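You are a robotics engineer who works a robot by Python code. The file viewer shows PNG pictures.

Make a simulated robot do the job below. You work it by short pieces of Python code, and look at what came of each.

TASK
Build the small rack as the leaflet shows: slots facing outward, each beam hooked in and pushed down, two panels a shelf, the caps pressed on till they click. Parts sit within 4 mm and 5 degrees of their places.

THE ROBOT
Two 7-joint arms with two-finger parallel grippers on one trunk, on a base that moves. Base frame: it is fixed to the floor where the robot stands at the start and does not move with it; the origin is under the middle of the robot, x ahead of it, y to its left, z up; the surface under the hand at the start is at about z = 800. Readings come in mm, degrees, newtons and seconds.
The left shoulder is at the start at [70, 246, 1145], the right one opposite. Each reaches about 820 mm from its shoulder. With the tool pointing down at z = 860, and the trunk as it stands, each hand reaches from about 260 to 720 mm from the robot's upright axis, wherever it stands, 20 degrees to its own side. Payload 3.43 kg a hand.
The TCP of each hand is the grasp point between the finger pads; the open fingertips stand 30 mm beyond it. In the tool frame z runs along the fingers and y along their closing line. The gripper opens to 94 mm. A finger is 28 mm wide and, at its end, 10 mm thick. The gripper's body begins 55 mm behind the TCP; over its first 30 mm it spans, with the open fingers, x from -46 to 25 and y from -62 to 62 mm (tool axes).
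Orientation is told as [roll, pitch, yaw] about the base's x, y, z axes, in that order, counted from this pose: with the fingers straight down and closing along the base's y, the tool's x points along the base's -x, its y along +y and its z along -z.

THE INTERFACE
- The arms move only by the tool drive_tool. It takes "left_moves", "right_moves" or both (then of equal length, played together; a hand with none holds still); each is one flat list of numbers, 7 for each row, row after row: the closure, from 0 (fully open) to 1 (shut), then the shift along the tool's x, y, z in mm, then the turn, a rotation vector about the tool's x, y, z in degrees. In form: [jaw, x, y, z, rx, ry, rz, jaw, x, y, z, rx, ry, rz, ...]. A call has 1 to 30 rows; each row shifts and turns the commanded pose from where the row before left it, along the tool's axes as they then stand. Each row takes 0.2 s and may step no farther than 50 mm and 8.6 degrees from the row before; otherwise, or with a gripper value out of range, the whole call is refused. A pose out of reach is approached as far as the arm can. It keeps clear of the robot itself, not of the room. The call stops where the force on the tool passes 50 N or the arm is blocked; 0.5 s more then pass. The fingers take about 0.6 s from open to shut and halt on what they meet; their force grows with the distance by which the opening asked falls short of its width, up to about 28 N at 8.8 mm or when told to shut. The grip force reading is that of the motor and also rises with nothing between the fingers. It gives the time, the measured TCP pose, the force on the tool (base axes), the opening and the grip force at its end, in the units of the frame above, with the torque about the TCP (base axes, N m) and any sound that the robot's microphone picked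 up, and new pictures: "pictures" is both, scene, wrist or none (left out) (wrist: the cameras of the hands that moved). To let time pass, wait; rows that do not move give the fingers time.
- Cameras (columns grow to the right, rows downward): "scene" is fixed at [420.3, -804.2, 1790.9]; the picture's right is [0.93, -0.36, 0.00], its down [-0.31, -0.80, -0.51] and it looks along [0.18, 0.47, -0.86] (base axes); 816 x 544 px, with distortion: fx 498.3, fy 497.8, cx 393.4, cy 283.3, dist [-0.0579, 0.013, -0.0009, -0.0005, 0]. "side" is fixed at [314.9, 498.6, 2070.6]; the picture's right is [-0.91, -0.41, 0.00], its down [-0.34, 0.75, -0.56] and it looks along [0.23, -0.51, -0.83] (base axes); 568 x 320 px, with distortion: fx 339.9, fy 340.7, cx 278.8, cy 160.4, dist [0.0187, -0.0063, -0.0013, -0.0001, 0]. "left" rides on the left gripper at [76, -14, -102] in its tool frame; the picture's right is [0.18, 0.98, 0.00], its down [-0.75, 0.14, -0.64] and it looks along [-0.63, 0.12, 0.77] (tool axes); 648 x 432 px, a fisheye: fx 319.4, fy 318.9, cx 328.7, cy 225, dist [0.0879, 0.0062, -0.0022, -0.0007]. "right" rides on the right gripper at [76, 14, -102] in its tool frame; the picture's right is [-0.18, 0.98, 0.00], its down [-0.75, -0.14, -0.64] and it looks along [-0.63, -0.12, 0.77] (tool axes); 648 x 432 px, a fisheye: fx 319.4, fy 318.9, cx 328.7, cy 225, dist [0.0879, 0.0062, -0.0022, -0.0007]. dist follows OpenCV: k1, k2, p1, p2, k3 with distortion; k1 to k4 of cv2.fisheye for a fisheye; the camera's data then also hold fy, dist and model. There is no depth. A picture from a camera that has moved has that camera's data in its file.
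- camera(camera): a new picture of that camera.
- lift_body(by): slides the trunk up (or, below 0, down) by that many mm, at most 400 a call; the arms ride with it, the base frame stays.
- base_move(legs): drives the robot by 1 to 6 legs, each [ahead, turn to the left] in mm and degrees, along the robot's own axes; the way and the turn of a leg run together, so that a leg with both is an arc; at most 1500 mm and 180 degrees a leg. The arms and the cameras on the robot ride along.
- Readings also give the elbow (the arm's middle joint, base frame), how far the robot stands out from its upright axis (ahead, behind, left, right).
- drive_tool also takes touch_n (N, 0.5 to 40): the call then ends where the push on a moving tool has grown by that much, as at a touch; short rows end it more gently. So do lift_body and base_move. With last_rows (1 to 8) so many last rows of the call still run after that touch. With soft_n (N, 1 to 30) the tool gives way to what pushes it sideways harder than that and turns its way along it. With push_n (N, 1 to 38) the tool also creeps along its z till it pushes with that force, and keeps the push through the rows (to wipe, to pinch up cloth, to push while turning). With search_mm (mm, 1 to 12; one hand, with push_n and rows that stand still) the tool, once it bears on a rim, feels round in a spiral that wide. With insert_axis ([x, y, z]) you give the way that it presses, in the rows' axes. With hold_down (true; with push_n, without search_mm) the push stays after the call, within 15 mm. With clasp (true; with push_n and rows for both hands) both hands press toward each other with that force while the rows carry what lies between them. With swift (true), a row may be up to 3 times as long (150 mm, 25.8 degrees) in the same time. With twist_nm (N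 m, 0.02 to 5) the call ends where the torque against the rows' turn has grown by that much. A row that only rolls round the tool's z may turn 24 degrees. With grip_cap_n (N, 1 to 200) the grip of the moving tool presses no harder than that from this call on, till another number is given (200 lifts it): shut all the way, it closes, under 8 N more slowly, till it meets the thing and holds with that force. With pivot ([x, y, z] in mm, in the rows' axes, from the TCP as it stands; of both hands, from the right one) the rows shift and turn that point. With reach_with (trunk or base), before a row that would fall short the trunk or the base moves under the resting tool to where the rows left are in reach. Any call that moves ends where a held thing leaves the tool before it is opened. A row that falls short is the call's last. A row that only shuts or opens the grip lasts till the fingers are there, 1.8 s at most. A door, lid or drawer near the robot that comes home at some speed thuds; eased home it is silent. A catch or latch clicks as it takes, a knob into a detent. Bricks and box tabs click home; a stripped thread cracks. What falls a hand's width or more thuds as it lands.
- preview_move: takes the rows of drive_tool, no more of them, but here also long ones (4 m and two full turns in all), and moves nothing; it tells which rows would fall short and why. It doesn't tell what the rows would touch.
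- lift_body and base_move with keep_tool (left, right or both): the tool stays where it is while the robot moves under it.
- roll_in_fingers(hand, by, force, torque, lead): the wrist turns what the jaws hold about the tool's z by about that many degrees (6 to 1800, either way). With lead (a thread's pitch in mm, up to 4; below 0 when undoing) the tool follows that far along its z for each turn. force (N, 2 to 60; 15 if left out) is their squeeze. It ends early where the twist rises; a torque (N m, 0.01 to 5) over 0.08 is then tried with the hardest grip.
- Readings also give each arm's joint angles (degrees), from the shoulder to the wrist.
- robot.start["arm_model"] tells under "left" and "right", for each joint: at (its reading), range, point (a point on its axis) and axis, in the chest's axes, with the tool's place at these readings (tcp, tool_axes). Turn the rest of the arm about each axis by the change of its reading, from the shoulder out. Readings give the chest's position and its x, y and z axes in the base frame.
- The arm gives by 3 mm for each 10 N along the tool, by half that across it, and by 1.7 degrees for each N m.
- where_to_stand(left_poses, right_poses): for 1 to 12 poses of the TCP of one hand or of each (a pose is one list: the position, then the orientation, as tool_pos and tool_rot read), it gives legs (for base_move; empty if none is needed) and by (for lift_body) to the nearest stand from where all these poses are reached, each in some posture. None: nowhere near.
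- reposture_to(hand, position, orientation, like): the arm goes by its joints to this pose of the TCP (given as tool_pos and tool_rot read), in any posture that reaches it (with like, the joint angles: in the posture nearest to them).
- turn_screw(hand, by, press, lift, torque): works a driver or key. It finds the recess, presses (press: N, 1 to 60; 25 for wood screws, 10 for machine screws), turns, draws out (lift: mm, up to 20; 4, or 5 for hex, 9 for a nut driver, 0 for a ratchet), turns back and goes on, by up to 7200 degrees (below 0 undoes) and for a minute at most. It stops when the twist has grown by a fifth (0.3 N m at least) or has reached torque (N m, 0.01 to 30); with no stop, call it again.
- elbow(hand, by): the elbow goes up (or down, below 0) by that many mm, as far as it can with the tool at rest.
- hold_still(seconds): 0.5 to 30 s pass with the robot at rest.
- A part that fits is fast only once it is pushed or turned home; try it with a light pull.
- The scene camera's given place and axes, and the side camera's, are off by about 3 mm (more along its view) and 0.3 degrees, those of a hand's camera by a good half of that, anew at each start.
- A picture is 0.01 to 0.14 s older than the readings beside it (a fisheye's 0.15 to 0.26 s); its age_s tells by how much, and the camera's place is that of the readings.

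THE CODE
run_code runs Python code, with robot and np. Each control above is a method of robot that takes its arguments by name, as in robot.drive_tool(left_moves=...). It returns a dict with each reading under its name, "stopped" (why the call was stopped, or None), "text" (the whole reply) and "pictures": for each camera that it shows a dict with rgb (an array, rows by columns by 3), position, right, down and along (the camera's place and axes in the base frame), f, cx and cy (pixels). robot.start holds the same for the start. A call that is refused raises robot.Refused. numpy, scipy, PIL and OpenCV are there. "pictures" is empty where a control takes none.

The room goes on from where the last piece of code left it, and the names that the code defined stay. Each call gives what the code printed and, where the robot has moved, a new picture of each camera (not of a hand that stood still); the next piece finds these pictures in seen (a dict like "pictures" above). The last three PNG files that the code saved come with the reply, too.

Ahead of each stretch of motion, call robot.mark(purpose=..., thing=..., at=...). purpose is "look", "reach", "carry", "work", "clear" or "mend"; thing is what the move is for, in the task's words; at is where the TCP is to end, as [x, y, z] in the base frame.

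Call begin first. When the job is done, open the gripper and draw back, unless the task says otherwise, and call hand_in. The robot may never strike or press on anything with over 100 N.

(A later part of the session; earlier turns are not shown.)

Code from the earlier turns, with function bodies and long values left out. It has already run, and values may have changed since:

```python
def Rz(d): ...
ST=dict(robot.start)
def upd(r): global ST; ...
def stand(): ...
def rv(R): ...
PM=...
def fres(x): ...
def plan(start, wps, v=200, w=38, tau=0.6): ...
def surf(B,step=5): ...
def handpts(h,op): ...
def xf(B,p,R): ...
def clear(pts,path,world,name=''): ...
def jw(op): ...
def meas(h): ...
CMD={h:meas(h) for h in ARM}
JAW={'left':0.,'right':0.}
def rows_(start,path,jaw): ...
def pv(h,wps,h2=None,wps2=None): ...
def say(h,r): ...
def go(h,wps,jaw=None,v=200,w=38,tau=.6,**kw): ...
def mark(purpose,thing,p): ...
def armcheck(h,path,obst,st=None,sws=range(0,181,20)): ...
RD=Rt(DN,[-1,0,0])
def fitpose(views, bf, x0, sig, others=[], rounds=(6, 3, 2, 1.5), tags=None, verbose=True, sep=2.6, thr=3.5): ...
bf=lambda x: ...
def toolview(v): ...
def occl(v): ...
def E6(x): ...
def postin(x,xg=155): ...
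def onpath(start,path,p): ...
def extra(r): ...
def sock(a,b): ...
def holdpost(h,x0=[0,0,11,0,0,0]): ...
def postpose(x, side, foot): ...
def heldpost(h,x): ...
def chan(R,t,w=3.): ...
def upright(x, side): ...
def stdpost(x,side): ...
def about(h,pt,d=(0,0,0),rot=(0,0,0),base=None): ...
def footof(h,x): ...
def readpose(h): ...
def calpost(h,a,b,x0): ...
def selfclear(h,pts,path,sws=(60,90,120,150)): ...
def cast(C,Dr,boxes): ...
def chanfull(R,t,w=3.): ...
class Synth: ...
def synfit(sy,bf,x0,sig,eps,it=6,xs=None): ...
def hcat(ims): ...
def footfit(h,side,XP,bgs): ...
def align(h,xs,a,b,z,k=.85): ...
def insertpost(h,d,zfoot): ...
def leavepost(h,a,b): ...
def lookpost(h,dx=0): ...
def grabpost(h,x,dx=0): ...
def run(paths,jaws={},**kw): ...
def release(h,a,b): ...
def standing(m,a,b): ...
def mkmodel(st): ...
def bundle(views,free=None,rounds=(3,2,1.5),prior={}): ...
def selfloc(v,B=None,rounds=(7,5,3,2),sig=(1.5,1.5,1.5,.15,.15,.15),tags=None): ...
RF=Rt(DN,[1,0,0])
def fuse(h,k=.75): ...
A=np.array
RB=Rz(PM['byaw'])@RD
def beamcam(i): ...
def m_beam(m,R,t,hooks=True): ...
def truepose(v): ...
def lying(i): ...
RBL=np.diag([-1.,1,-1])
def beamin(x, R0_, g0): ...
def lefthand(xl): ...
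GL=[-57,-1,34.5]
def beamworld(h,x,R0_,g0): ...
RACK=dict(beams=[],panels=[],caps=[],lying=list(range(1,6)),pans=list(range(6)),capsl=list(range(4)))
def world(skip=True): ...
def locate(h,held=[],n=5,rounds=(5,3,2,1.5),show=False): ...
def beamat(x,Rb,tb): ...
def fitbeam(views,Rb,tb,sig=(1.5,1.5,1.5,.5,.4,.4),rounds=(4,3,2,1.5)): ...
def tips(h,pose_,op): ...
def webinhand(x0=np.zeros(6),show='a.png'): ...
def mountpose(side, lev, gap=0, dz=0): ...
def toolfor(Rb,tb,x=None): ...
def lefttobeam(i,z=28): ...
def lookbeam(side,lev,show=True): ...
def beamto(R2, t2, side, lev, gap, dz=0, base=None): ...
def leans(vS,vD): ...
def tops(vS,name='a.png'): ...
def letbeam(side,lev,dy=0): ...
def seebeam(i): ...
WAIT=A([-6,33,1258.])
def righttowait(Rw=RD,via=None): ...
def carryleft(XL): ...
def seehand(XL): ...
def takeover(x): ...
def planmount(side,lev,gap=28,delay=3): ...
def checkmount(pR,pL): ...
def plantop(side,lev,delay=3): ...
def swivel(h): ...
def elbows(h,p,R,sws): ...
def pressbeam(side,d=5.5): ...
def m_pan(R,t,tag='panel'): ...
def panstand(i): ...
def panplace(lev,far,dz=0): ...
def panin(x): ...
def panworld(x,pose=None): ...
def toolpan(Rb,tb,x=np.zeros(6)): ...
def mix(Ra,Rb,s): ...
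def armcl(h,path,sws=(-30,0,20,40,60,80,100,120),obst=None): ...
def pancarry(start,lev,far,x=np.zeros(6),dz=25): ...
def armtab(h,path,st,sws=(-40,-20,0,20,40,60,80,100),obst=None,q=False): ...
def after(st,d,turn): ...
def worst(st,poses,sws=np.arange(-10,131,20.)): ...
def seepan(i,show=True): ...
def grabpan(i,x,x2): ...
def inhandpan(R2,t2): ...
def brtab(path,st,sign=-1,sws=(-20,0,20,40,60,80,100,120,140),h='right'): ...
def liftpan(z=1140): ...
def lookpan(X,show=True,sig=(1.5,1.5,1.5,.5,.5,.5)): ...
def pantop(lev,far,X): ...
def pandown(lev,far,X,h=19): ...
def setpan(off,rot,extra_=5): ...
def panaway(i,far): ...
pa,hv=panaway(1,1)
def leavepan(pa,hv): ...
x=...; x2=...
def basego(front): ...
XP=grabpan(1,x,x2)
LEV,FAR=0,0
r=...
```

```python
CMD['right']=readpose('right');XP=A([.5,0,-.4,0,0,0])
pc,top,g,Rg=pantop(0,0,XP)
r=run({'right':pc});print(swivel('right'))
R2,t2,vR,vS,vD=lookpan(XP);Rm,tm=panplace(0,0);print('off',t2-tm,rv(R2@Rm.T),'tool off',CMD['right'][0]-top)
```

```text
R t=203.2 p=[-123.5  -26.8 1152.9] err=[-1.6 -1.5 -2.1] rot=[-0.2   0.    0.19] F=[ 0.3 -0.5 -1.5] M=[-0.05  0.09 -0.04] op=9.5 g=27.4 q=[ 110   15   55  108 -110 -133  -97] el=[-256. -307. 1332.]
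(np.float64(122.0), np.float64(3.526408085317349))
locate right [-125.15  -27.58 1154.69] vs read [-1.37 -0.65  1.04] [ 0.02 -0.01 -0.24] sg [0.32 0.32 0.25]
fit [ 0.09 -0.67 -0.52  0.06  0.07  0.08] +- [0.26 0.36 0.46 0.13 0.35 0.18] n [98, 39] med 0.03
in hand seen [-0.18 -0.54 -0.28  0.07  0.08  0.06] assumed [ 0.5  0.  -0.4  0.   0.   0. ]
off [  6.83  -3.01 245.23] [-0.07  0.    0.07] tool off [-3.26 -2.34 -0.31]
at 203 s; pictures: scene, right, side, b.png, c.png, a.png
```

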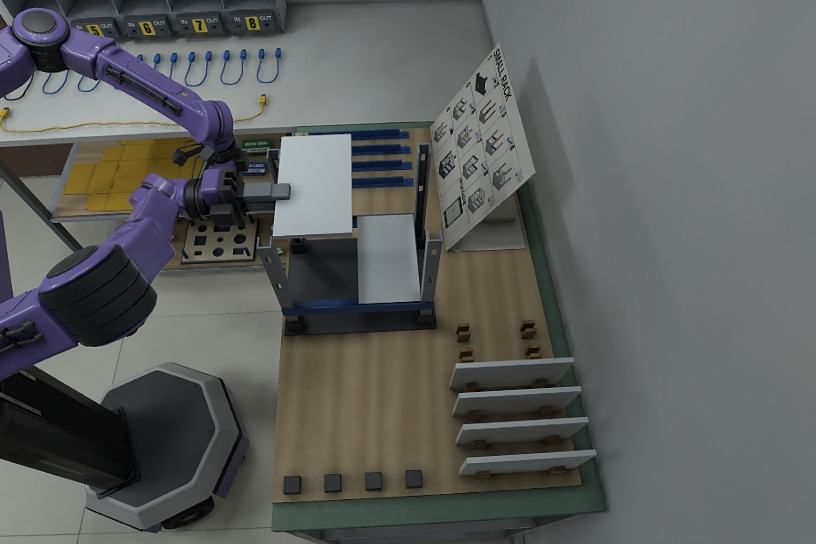

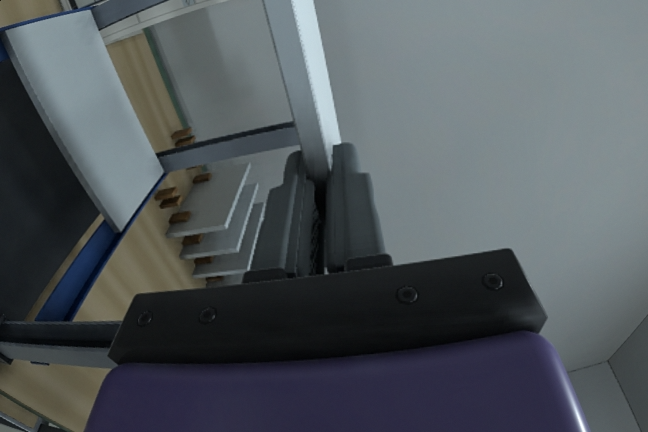

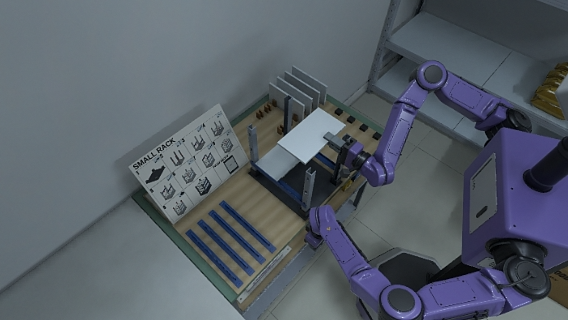

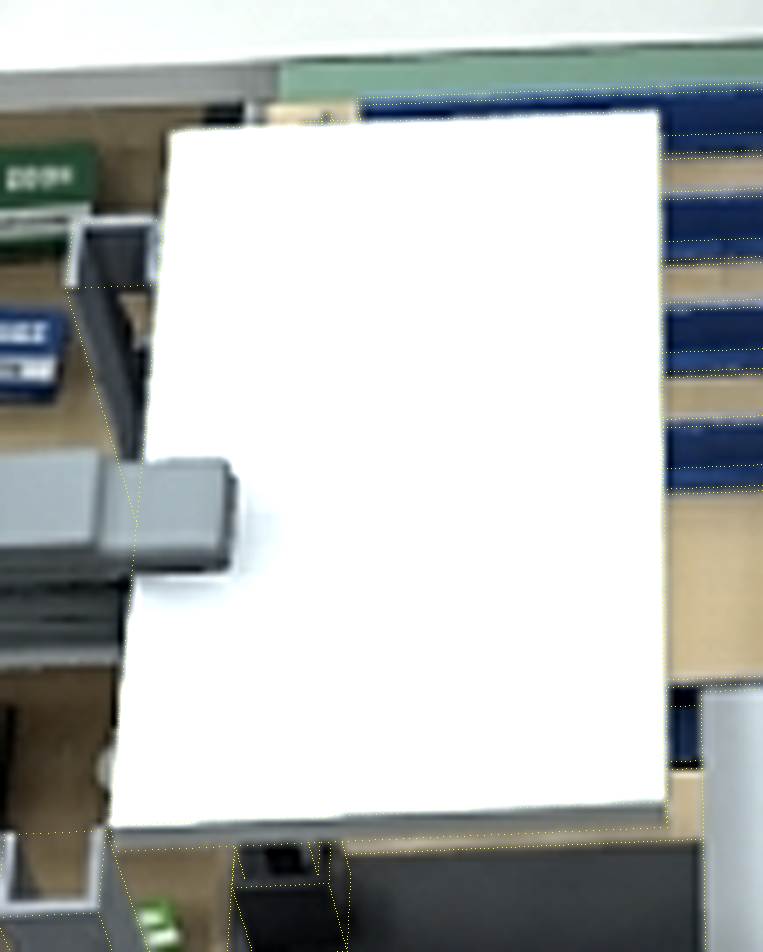

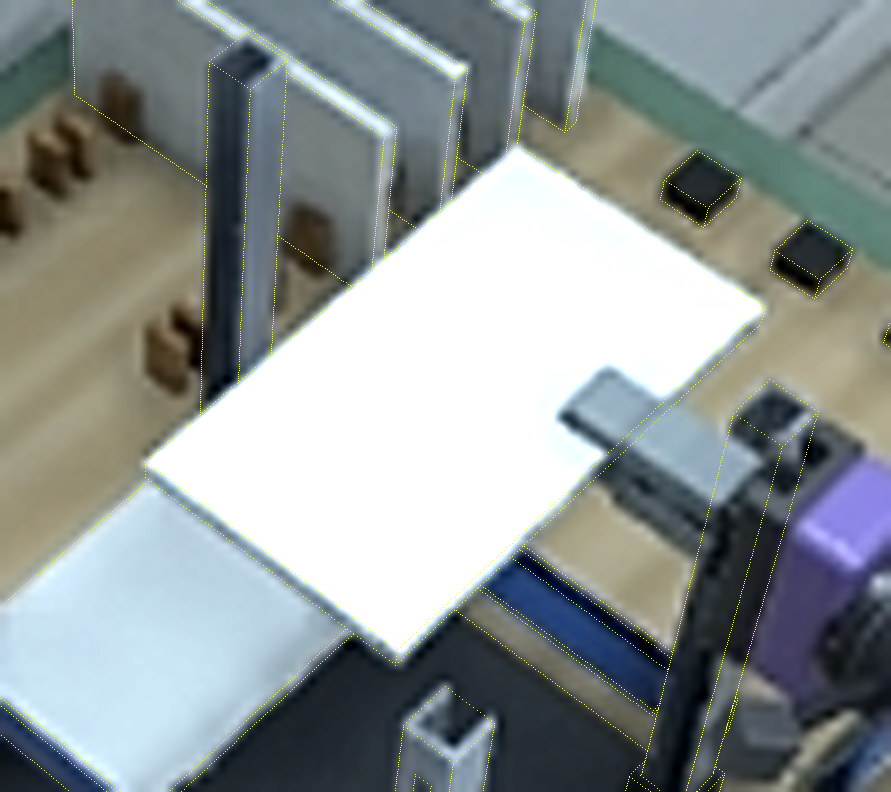

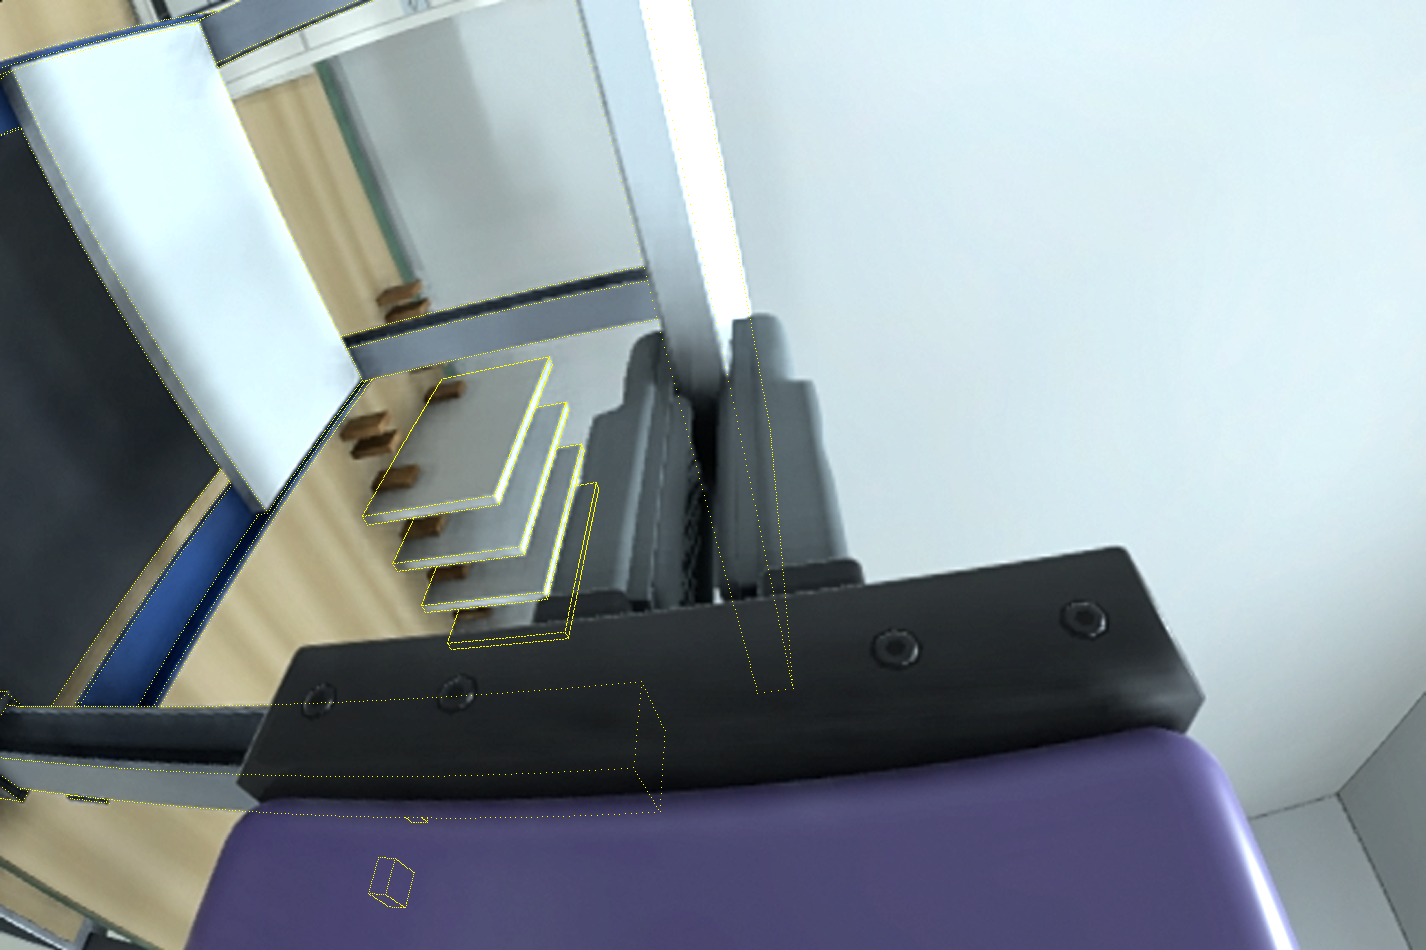

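```python
def pandown(lev,far,X,h=19):
    g,Rg=toolpan(*panplace(lev,far),X);p,R=CMD['right'];off=A([-7 if far else 9,-1.5 if far else 0,0])
    w=[(A([g[0],g[1],max(min(p[2]-30,g[2]+75),g[2]+h+12)])+off,Rg),(g+[-2 if far else 3,0,h],Rg,70)]
    return plan(CMD['right'],w,v=140,tau=.5)
def panoff(show=True):
    R2,t2,vR,vS,vD=lookpan(XP,show,sig=(1.2,1,1.2,.4,.4,.4));Rm,tm=panplace(LEV,FAR);Rk,tk=panworld(XP);Rr,tr=panworld(XP,readpose('right'))
    print('seen off',t2-tm,rv(R2@Rm.T),'\nkin off',tk-tm,rv(Rk@Rm.T),'\nread off',tr-tm,rv(Rr@Rm.T))
    return A([.7,.45,.35])*(t2-tm)+A([.2,.35,.4])*(tk-tm)+A([.1,.2,.25])*(tr-tm),(rv(R2@Rm.T)+rv(Rk@Rm.T))/2
XP=A([.1,0,-.3,0,0.05,0])
r=run({'right':pandown(0,0,XP)});print(swivel('right'))
off,rot=panoff();print(off,rot)
```

```text
R t=206.2 p=[-129.   -25.   928.1] err=[-0.  -0.1  0.2] rot=[ 0.2  -0.2   0.14] F=[ 1.1 -0.2 -1.1] M=[-0.01  0.1   0.  ] op=9.5 g=27.4 q=[  82    0   40   80 -120 -128  -82] el=[-276. -238. 1185.]
(np.float64(126.0), np.float64(4.107806103380927))
locate right [-129.2   -25.08  928.64] vs read [-1.02 -0.29  0.17] [ 0.06  0.11 -0.24] sg [0.44 0.17 0.12]
fit [-0.32 -0.33 -0.77 -0.06  0.07  0.18] +- [0.28 0.57 0.59 0.35 0.34 0.21] n [49, 35] med 0.04
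in hand seen [-0.26 -0.74 -0.54  0.07  0.23 -0.06] assumed [ 0.1   0.   -0.3   0.    0.05  0.  ]
seen off [ 2.54 -0.59 19.1 ] [0.25 0.04 0.03] 
kin off [ 2.85 -0.26 19.88] [ 0.31 -0.04 -0.14] 
read off [ 3.77  0.06 19.69] [ 0.25 -0.15  0.1 ]
[ 2.72 -0.34 19.56] [ 0.28 -0.   -0.06]
at 206 s; pictures: scene, right, side, b.png, c.png, a.png
```

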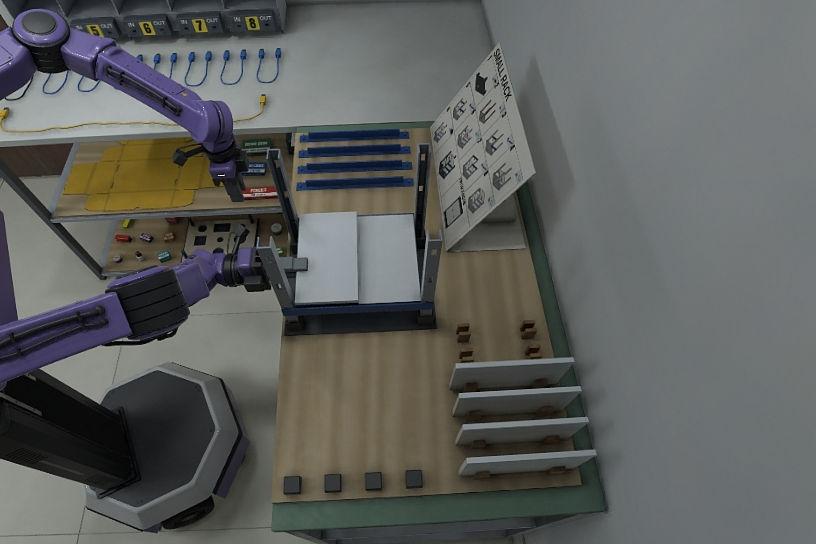

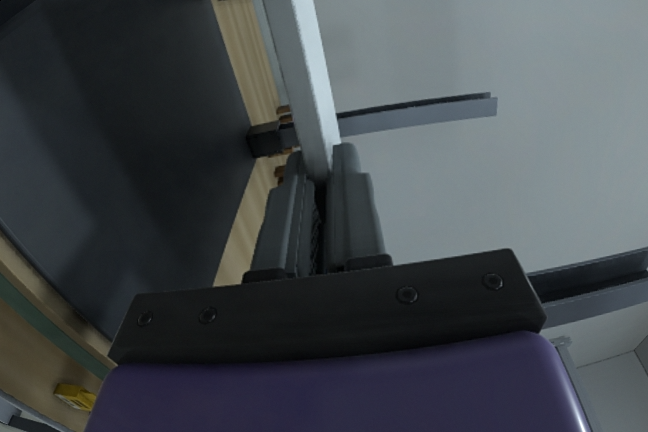

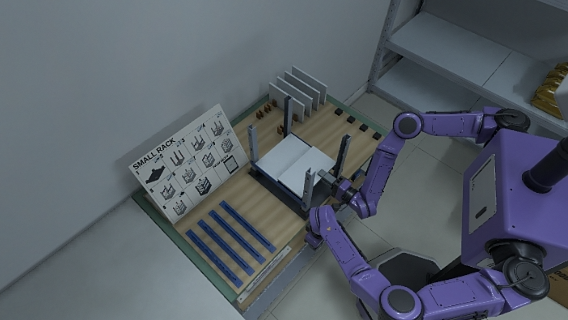

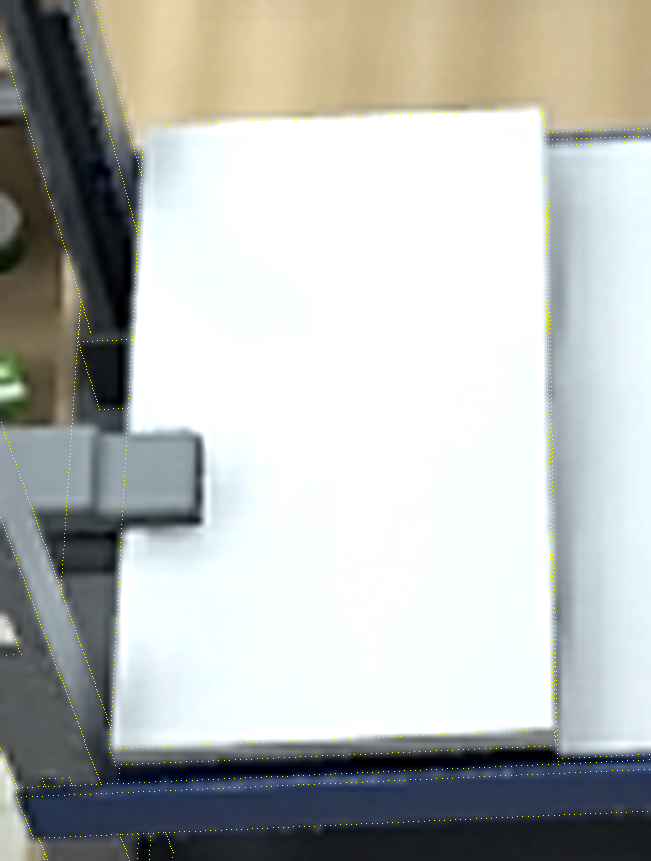

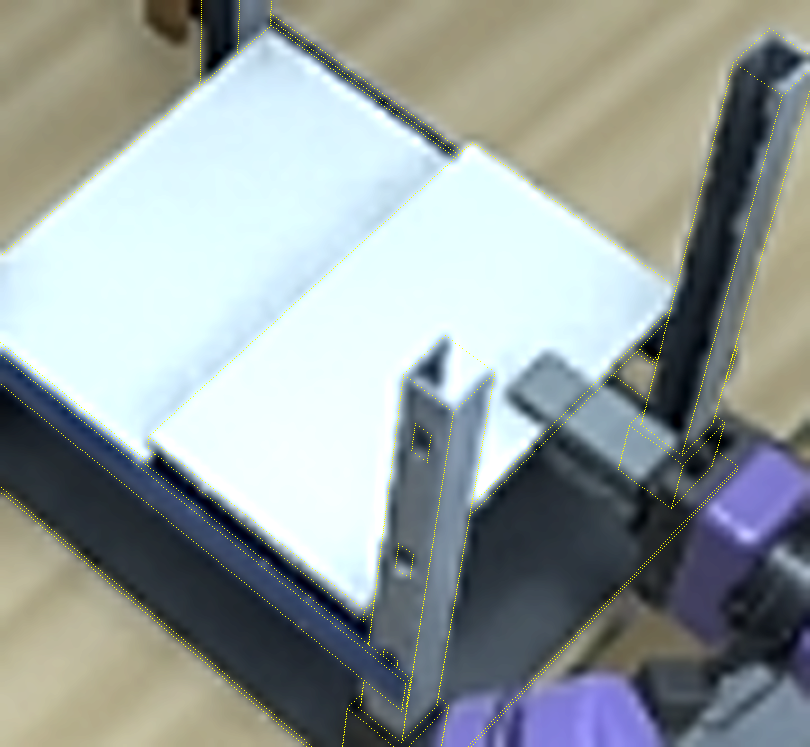

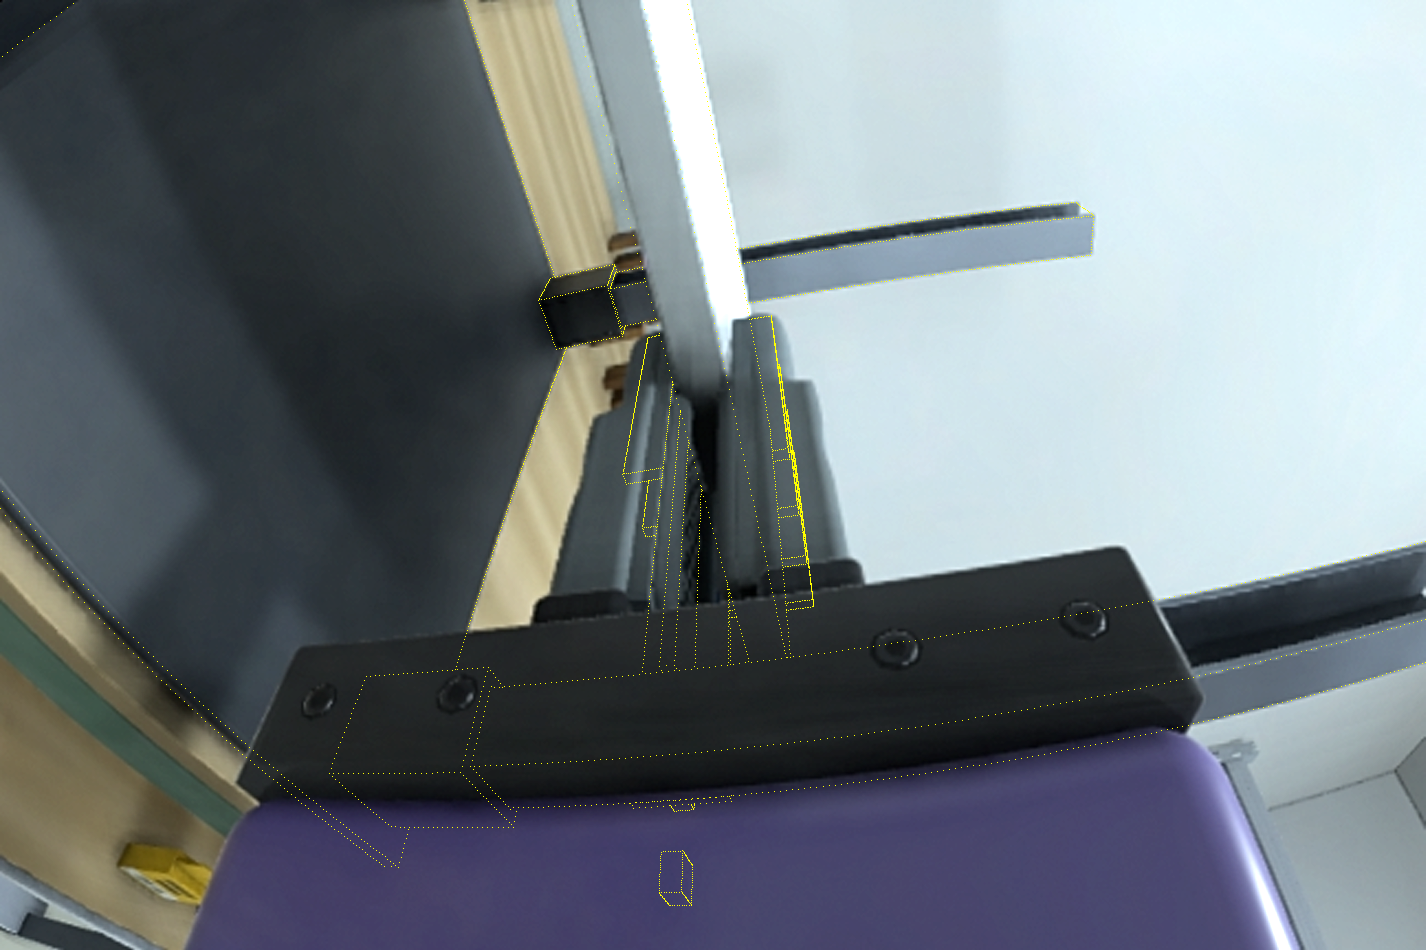

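```python
r=setpan(off+[.3,0,0],rot*A([.6,1,1]))
off,rot=panoff();print(off,rot)
```

```text
R t=208.7 p=[-129.8  -23.2  908.6] err=[2.4 1.6 0. ] rot=[-0.04 -0.17  0.23] F=[ 0.7 -0.1  1.3] M=[-0.04  0.08 -0.03] op=9.5 g=28.3 q=[  79   -2   39   76 -122 -126  -83] el=[-286. -232. 1167.]
   >> stopped in row 10 (right hand): the force on the tool changed by as much as was asked; the commanded pose now lies on the row's line, as far along as the tool got
sank 19.8242765402847 expected 19.561505054161803
locate right [-131.04  -23.32  908.96] vs read [-0.24  0.07  0.32] [-0.02 -0.06 -0.23] sg [0.43 0.17 0.12]
fit [-0.31 -0.    1.32 -0.03 -0.21  0.25] +- [0.32 1.   0.97 0.39 0.38 0.26] n [23, 22] med 0.12
in hand seen [ 0.07  1.3  -0.5  -0.2   0.3  -0.02] assumed [ 0.1   0.   -0.3   0.    0.05  0.  ]
seen off [0.71 1.5  1.46] [ 0.1  -0.42  0.09] 
kin off [1.02 1.5  0.14] [ 0.12 -0.21 -0.16] 
read off [ 1.16  1.46 -0.18] [ 0.14 -0.15  0.06]
[0.82 1.5  0.52] [ 0.11 -0.32 -0.04]
at 209 s; pictures: scene, right, side, b.png, c.png, a.png
```

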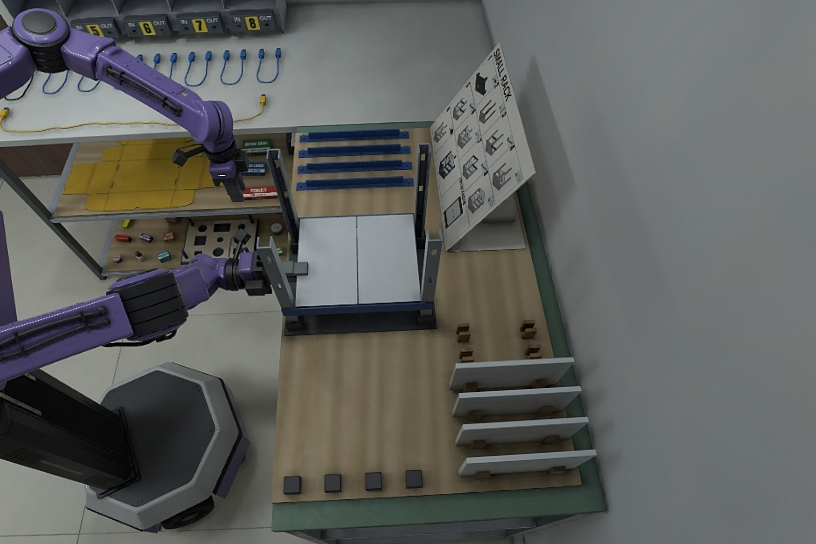

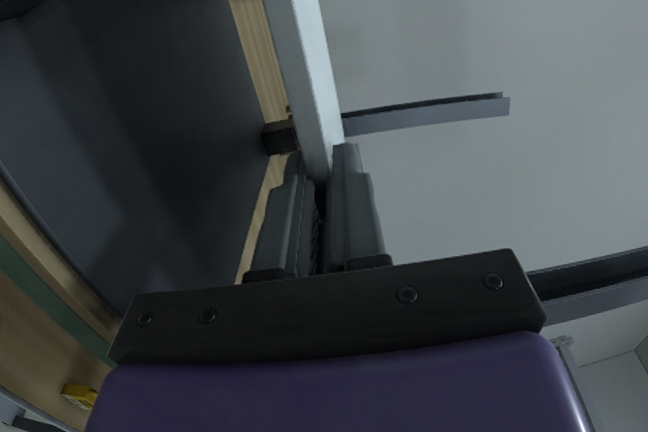

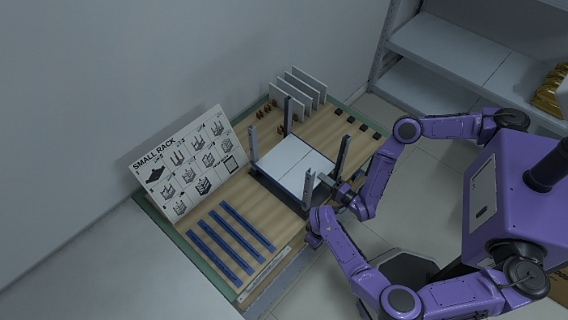

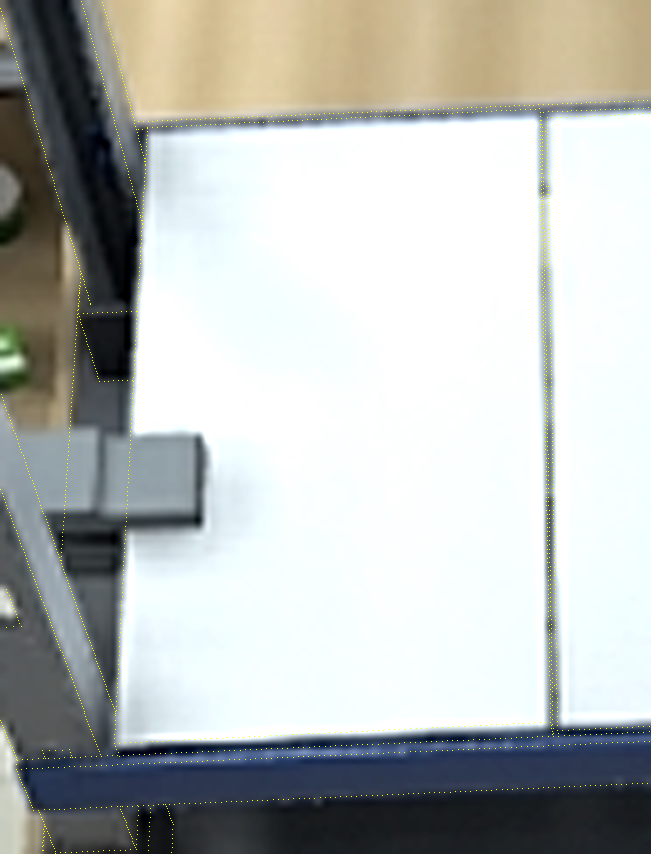

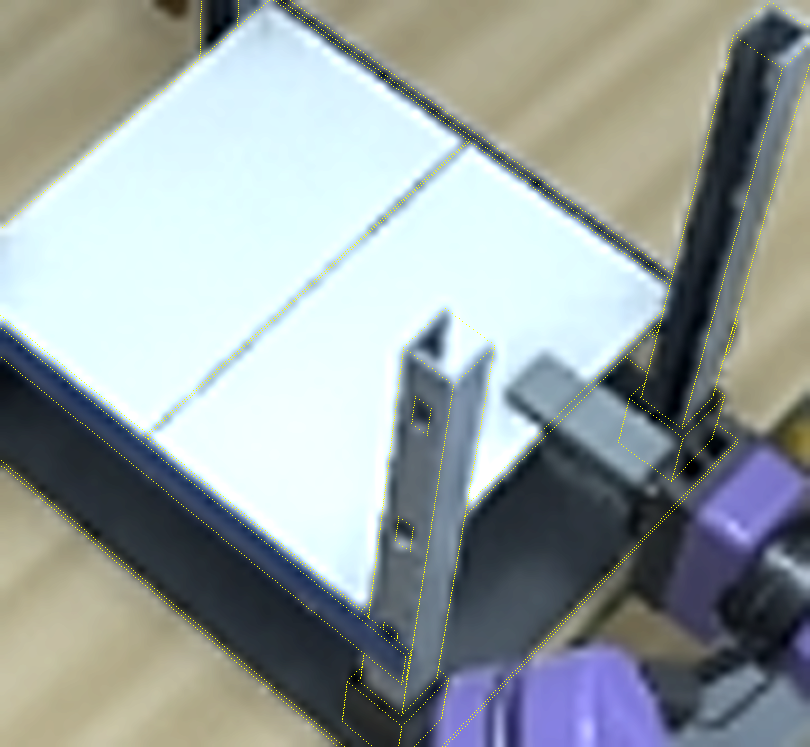

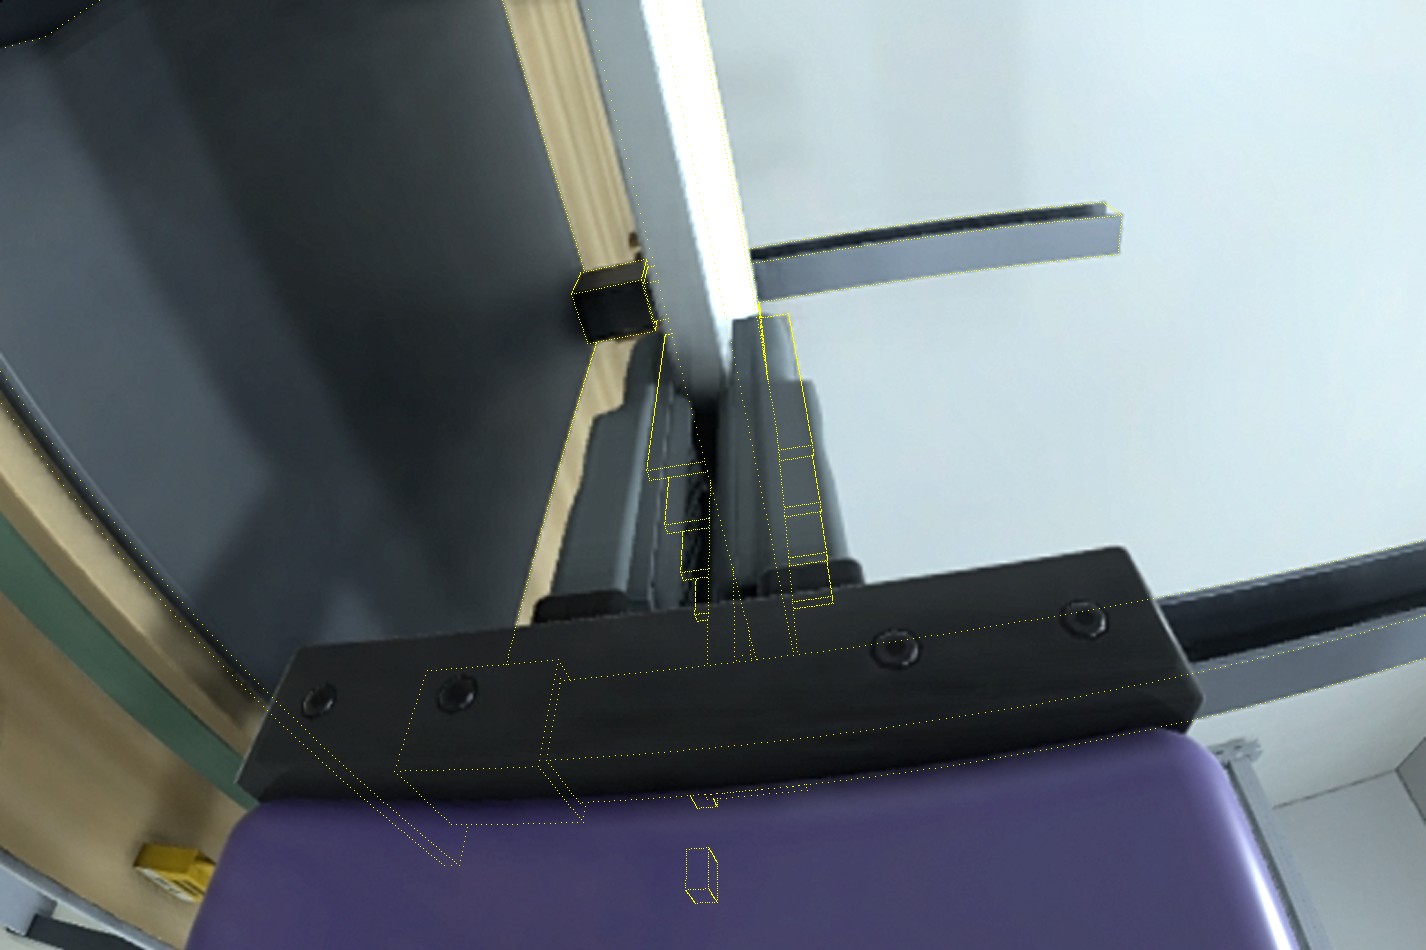

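```python
def addshelf(lev,far,off):
    Rm,tm=panplace(lev,far);RACK['panels'].append(m_pan(Rm,tm+[off[0],off[1],0],'shelf'))
addshelf(0,0,[.8,1.2])
def pantowait(Rw=RF):
    p,R=CMD['right'];bx,by,hd,zc=stand();d=(-486-bx)/np.cos(np.radians(24.5));hv=WAIT-d*A([np.cos(np.radians(24.5)),np.sin(np.radians(24.5)),0])
    w=[(p+[-42,0,0],R,90),(A([p[0]-45,-25,max(1120,p[2]+60)]),R),(A([-185,-40,1205.]),mix(R,Rw,.45)),(hv,Rw)]
    return plan(CMD['right'],w,v=220,w=40,tau=.5),hv
pa,hv=pantowait();print(len(pa),hv);clear(handpts('right',24),pa,world(),'hand');pv('right',pa[:30])
```

```text
25 [-213.18  -61.42 1258.  ]
clear hand 25 {'shelf': (6.9, 1, [14.0, -12.0, 30.0])}
preview right every row is in reach
at 209 s; pictures: scene, side
```

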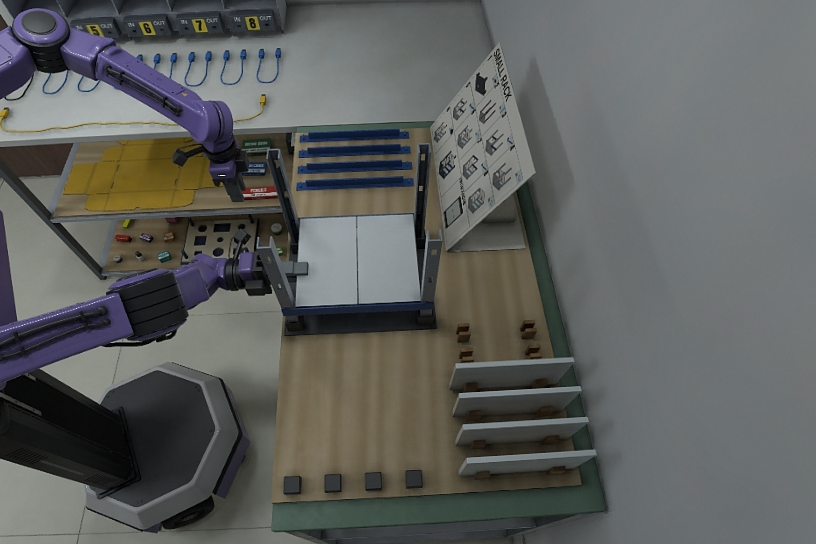

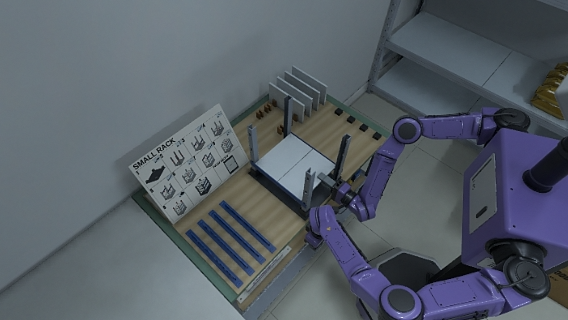

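```python
mark('clear','panel',pa[3][0])
run({'right':[CMD['right']]},{'right':jw(24)})
r=run({'right':pa},{'right':[jw(24)]*10+[jw(20)]})
if not r['stopped']:
    t,Rb=lying(2);mark('reach','beam',t+Rb@[-57,-1,35.7]);basego(True);say('left',ST)
    x,R2,t2=seebeam(2)
```

```text
R t=209.2 p=[-130.2  -23.   908.3] err=[ 0.8  0.3 -0.7] rot=[-0.12  0.11  0.2 ] F=[ 0.7 -0.1  0.4] M=[-0.    0.01  0.  ] op=24.3 g=0.1 q=[  79   -2   39   76 -122 -126  -83] el=[-286. -232. 1167.]
   >> left_mean force: [-0.04, 0.06, 0.3]
   >> right_mean force: [0.39, -0.21, 0.32]
R t=214.7 p=[-214.   -59.1 1258.4] err=[-0.8  2.3  0.4] rot=[-0.2 -0.1  0.1] F=[ 0.6  0.4 -1. ] M=[ 0.02  0.02 -0.01] op=20.2 g=0.1 q=[ 128   28   75   89  -18 -116  -59] el=[-282. -385. 1404.]
R t=216.5 p=[ -12.5   29.4 1259.8] err=[ 0.4  0.6 -0.6] rot=[-0.04  0.02  0.  ] F=[-1.4 -1.1 -0.7] M=[-0.01 -0.    0.01] op=20.2 g=0.1 q=[ 128   28   75   89  -18 -116  -59] el=[ -82. -294. 1405.]
leg 228.0769463560335 -0.09281079718345708 stand [-494.9  -86.5   24.3 1248. ] None
L t=216.5 p=[-69.4 292.1 929.9] err=[ 0.9  0.3 -0. ] rot=[ 0.02  0.04 -0.02] F=[ 0.3 -0.3  1. ] M=[ 0.03 -0.05 -0.03] op=22.3 g=0.2 q=[ 89  36  70  87 -66 -82  49] el=[-361.  410. 1235.]
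locate left [-68.38 293.28 927.82] vs read [ 1.86  1.44 -2.09] [-0.04  0.09 -0.04] sg [0.23 0.2  0.09]
fit [-0.   -0.22 -0.01 -0.02  0.   -0.04] +- [2.   0.09 0.1  0.05 0.05 0.06] n [346] med 0.05
at 217 s; pictures: scene, right, left, side, a.png
```

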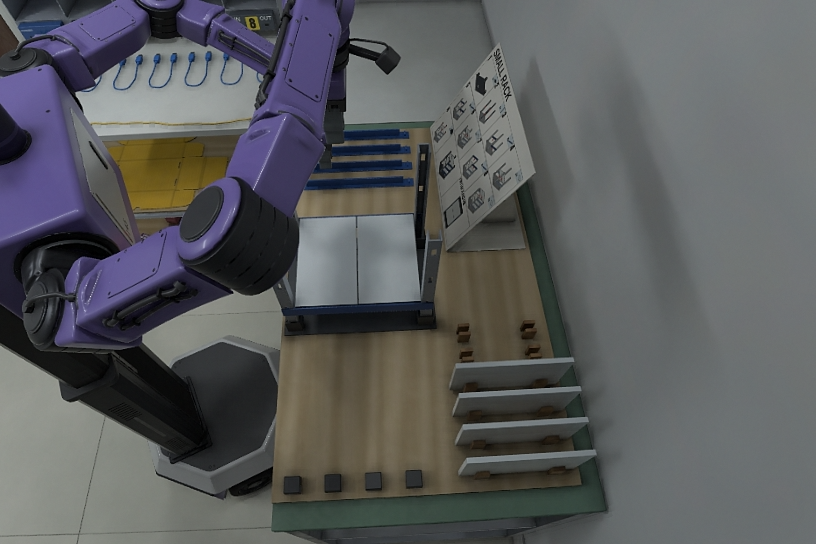

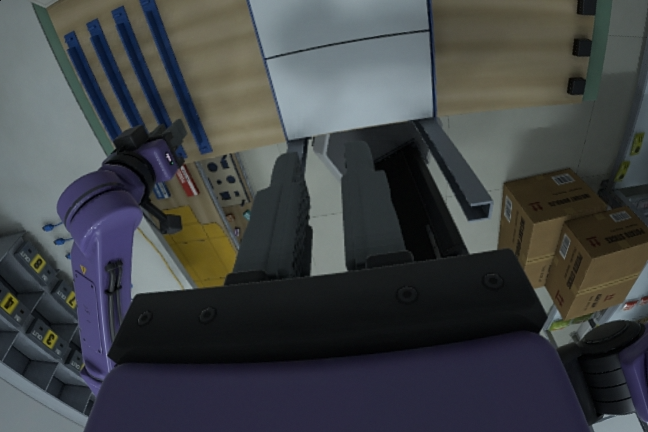

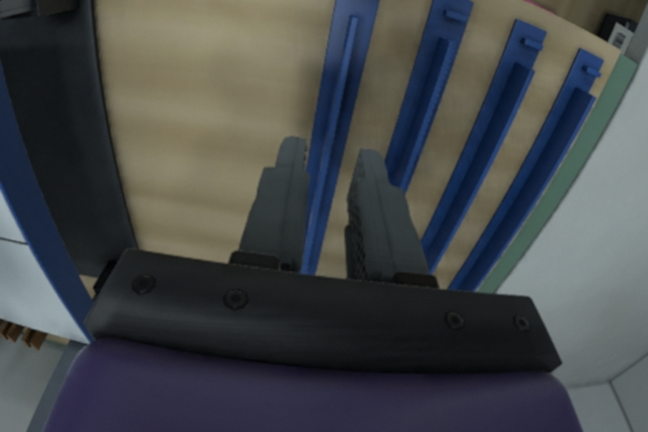

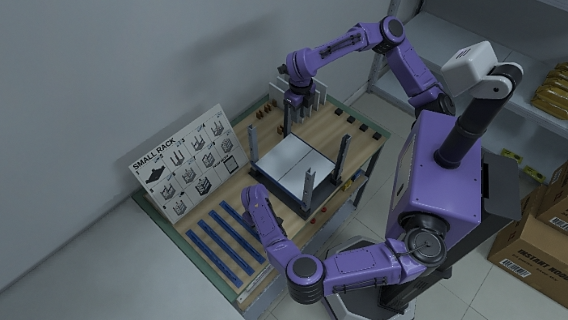

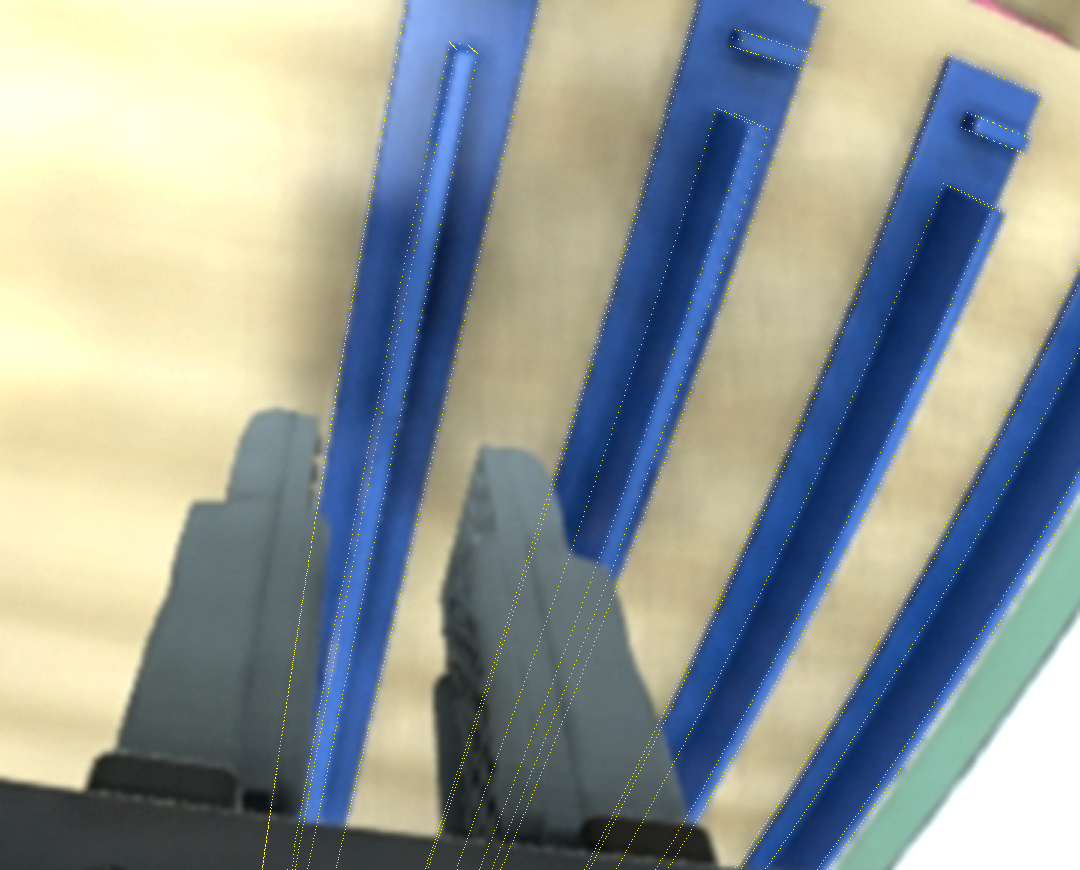

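```python
def grabbeam(R2,t2,pR=None):
    g=t2+R2@[-57,-1,36.];p,R=CMD['left']
    w=([(g+[0,0,32],RB,130)] if p[2]-g[2]>45 else [])+[(g,RB,60)]
    pL=plan(CMD['left'],w,w=20,tau=.4);jl=[JAW['left']]*(len(pL)+1)+[1.];pL=pL+[pL[-1]]*2
    mark('reach','beam',g)
    r=run({'left':pL} if pR is None else {'right':pR,'left':pL},{'left':jl})
    CMD['left']=readpose('left');v=locate('left',m_beam(PM,R2,t2));p,R=v['true'];p=.75*p+.25*CMD['left'][0]
    Rh=R.T@R2;th=R.T@(t2-p);X=np.concatenate([th+Rh@GL,rv(Rh@RBL.T)]);print('in hand',X);X[[1,3,5]]=0
    return X
XL=grabbeam(R2,t2)
CMD['right']=readpose('right')
path,hp,hR=carryleft(XL)
pR=plan(CMD['right'],[((CMD['right'][0]+WAIT)/2,Rz(90)@RD),(WAIT,RD)],w=42,tau=.4);print(len(pR),len(path))
pv('right',pR,'left',path+[path[-1]]*(len(pR)-len(path)))
```

```text
L t=218.8 p=[-62.7 297.5 844.8] err=[ 0.7  0.6 -0.2] rot=[-0.2  -0.2  -0.11] F=[-0.3  0.7  0.5] M=[ 0.04 -0.11  0.05] op=3.2 g=28.3 q=[ 80  30  68  76 -72 -72  43] el=[-345.  387. 1193.]
   >> left_mean force: [0.11, 0.12, 0.11]
   >> right_mean force: [0.2, -0.05, -0.05]
locate left [-63.04 297.2  844.04] vs read [-0.19 -0.05 -0.68] [-0.06  0.17 -0.08] sg [0.14 0.22 0.1 ]
in hand [ 0.39 -0.25  0.75 -0.18  0.03 -0.17]
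clear beam 17 {}
clear hand 17 {}
clear beam-right 19 {}
24 19
preview right every row is in reach
at 219 s; pictures: scene, right, left, side
```

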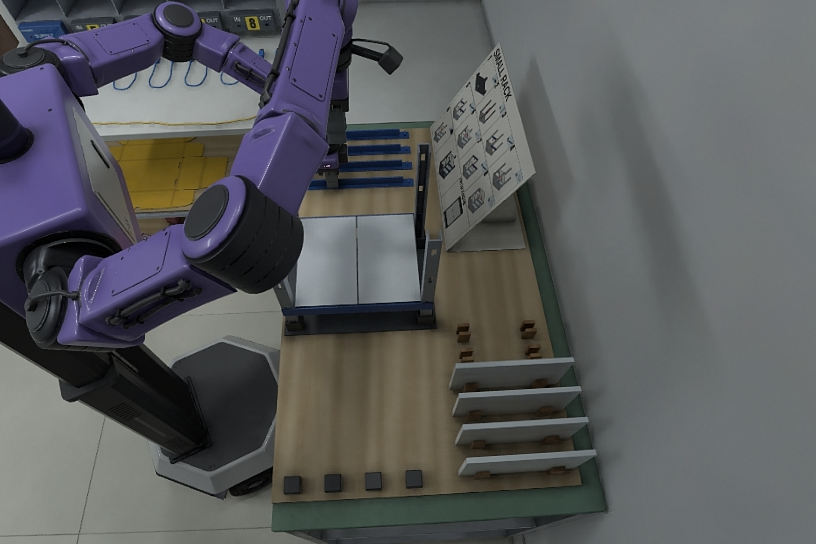

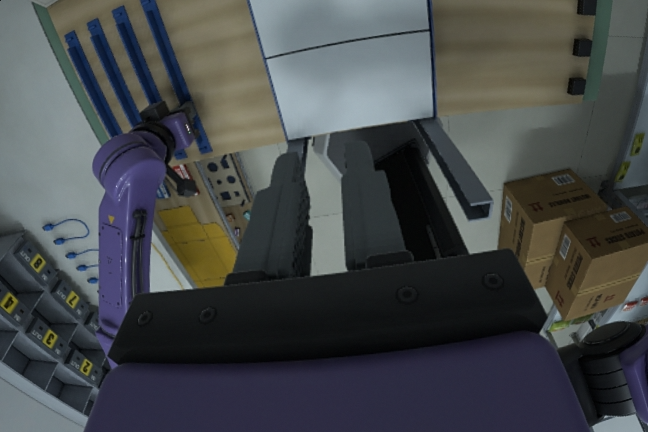

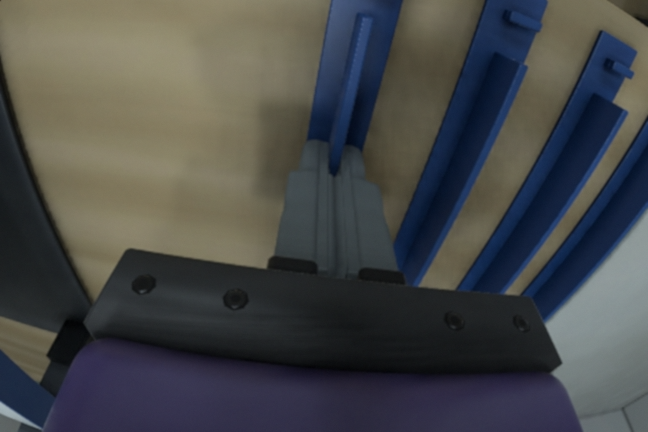

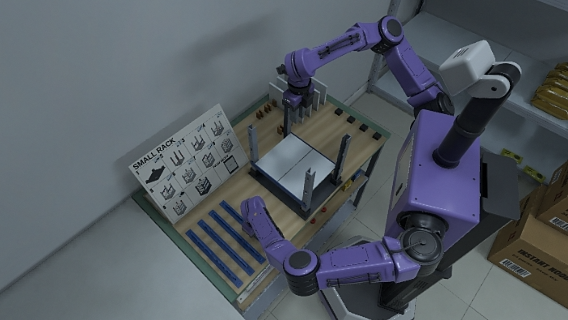

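```python
mark('carry','beam',hp)
r=run({'left':path,'right':pR})
Rb,tb,R2,t2,R3,t3,vR=seehand(XL)
```

```text
L t=224.1 p=[ -60.7   65.1 1171.1] err=[ 1.9 -0.1 -1.9] rot=[0.2  0.6  0.17] F=[-0.6  0.8 -0.8] M=[0.02 0.09 0.01] op=3.2 g=28.0 q=[ 72  35 101  91   4 -70  21] el=[-367.  398. 1178.]
R t=224.1 p=[  -5.4   33.1 1258. ] err=[ 0.6  0.1 -0. ] rot=[-0.1  0.2  0.1] F=[0.  0.2 0.7] M=[-0.03 -0.04  0.02] op=20.2 g=0.1 q=[158   4  29  88  12 -90  81] el=[-201. -236. 1509.]
kin [  -4.44   30.31 1170.41] [0.18 0.53 0.2 ]
locate right [  -5.63   33.52 1258.63] vs read [ 0.19  0.19 -0.31] [-0.03  0.03  0.19] sg [0.4  0.32 0.37]
fit [-0.    0.22 -0.1  -0.05 -0.03 -0.28] +- [0.3  0.07 0.46 0.38 0.39 0.13] n [146] med 0.05
right cam [  -4.44   30.53 1170.31] [ 0.13  0.5  -0.08]
fit [ 0.18  0.06 -0.69 -0.06  0.11 -0.24] +- [0.28 0.56 0.6  0.49 0.24 0.23] n [58, 3] med 0.07
fixed cams [  -4.26   30.37 1169.72] [ 0.13  0.64 -0.04]
at 224 s; pictures: scene, right, left, side, a.png
```

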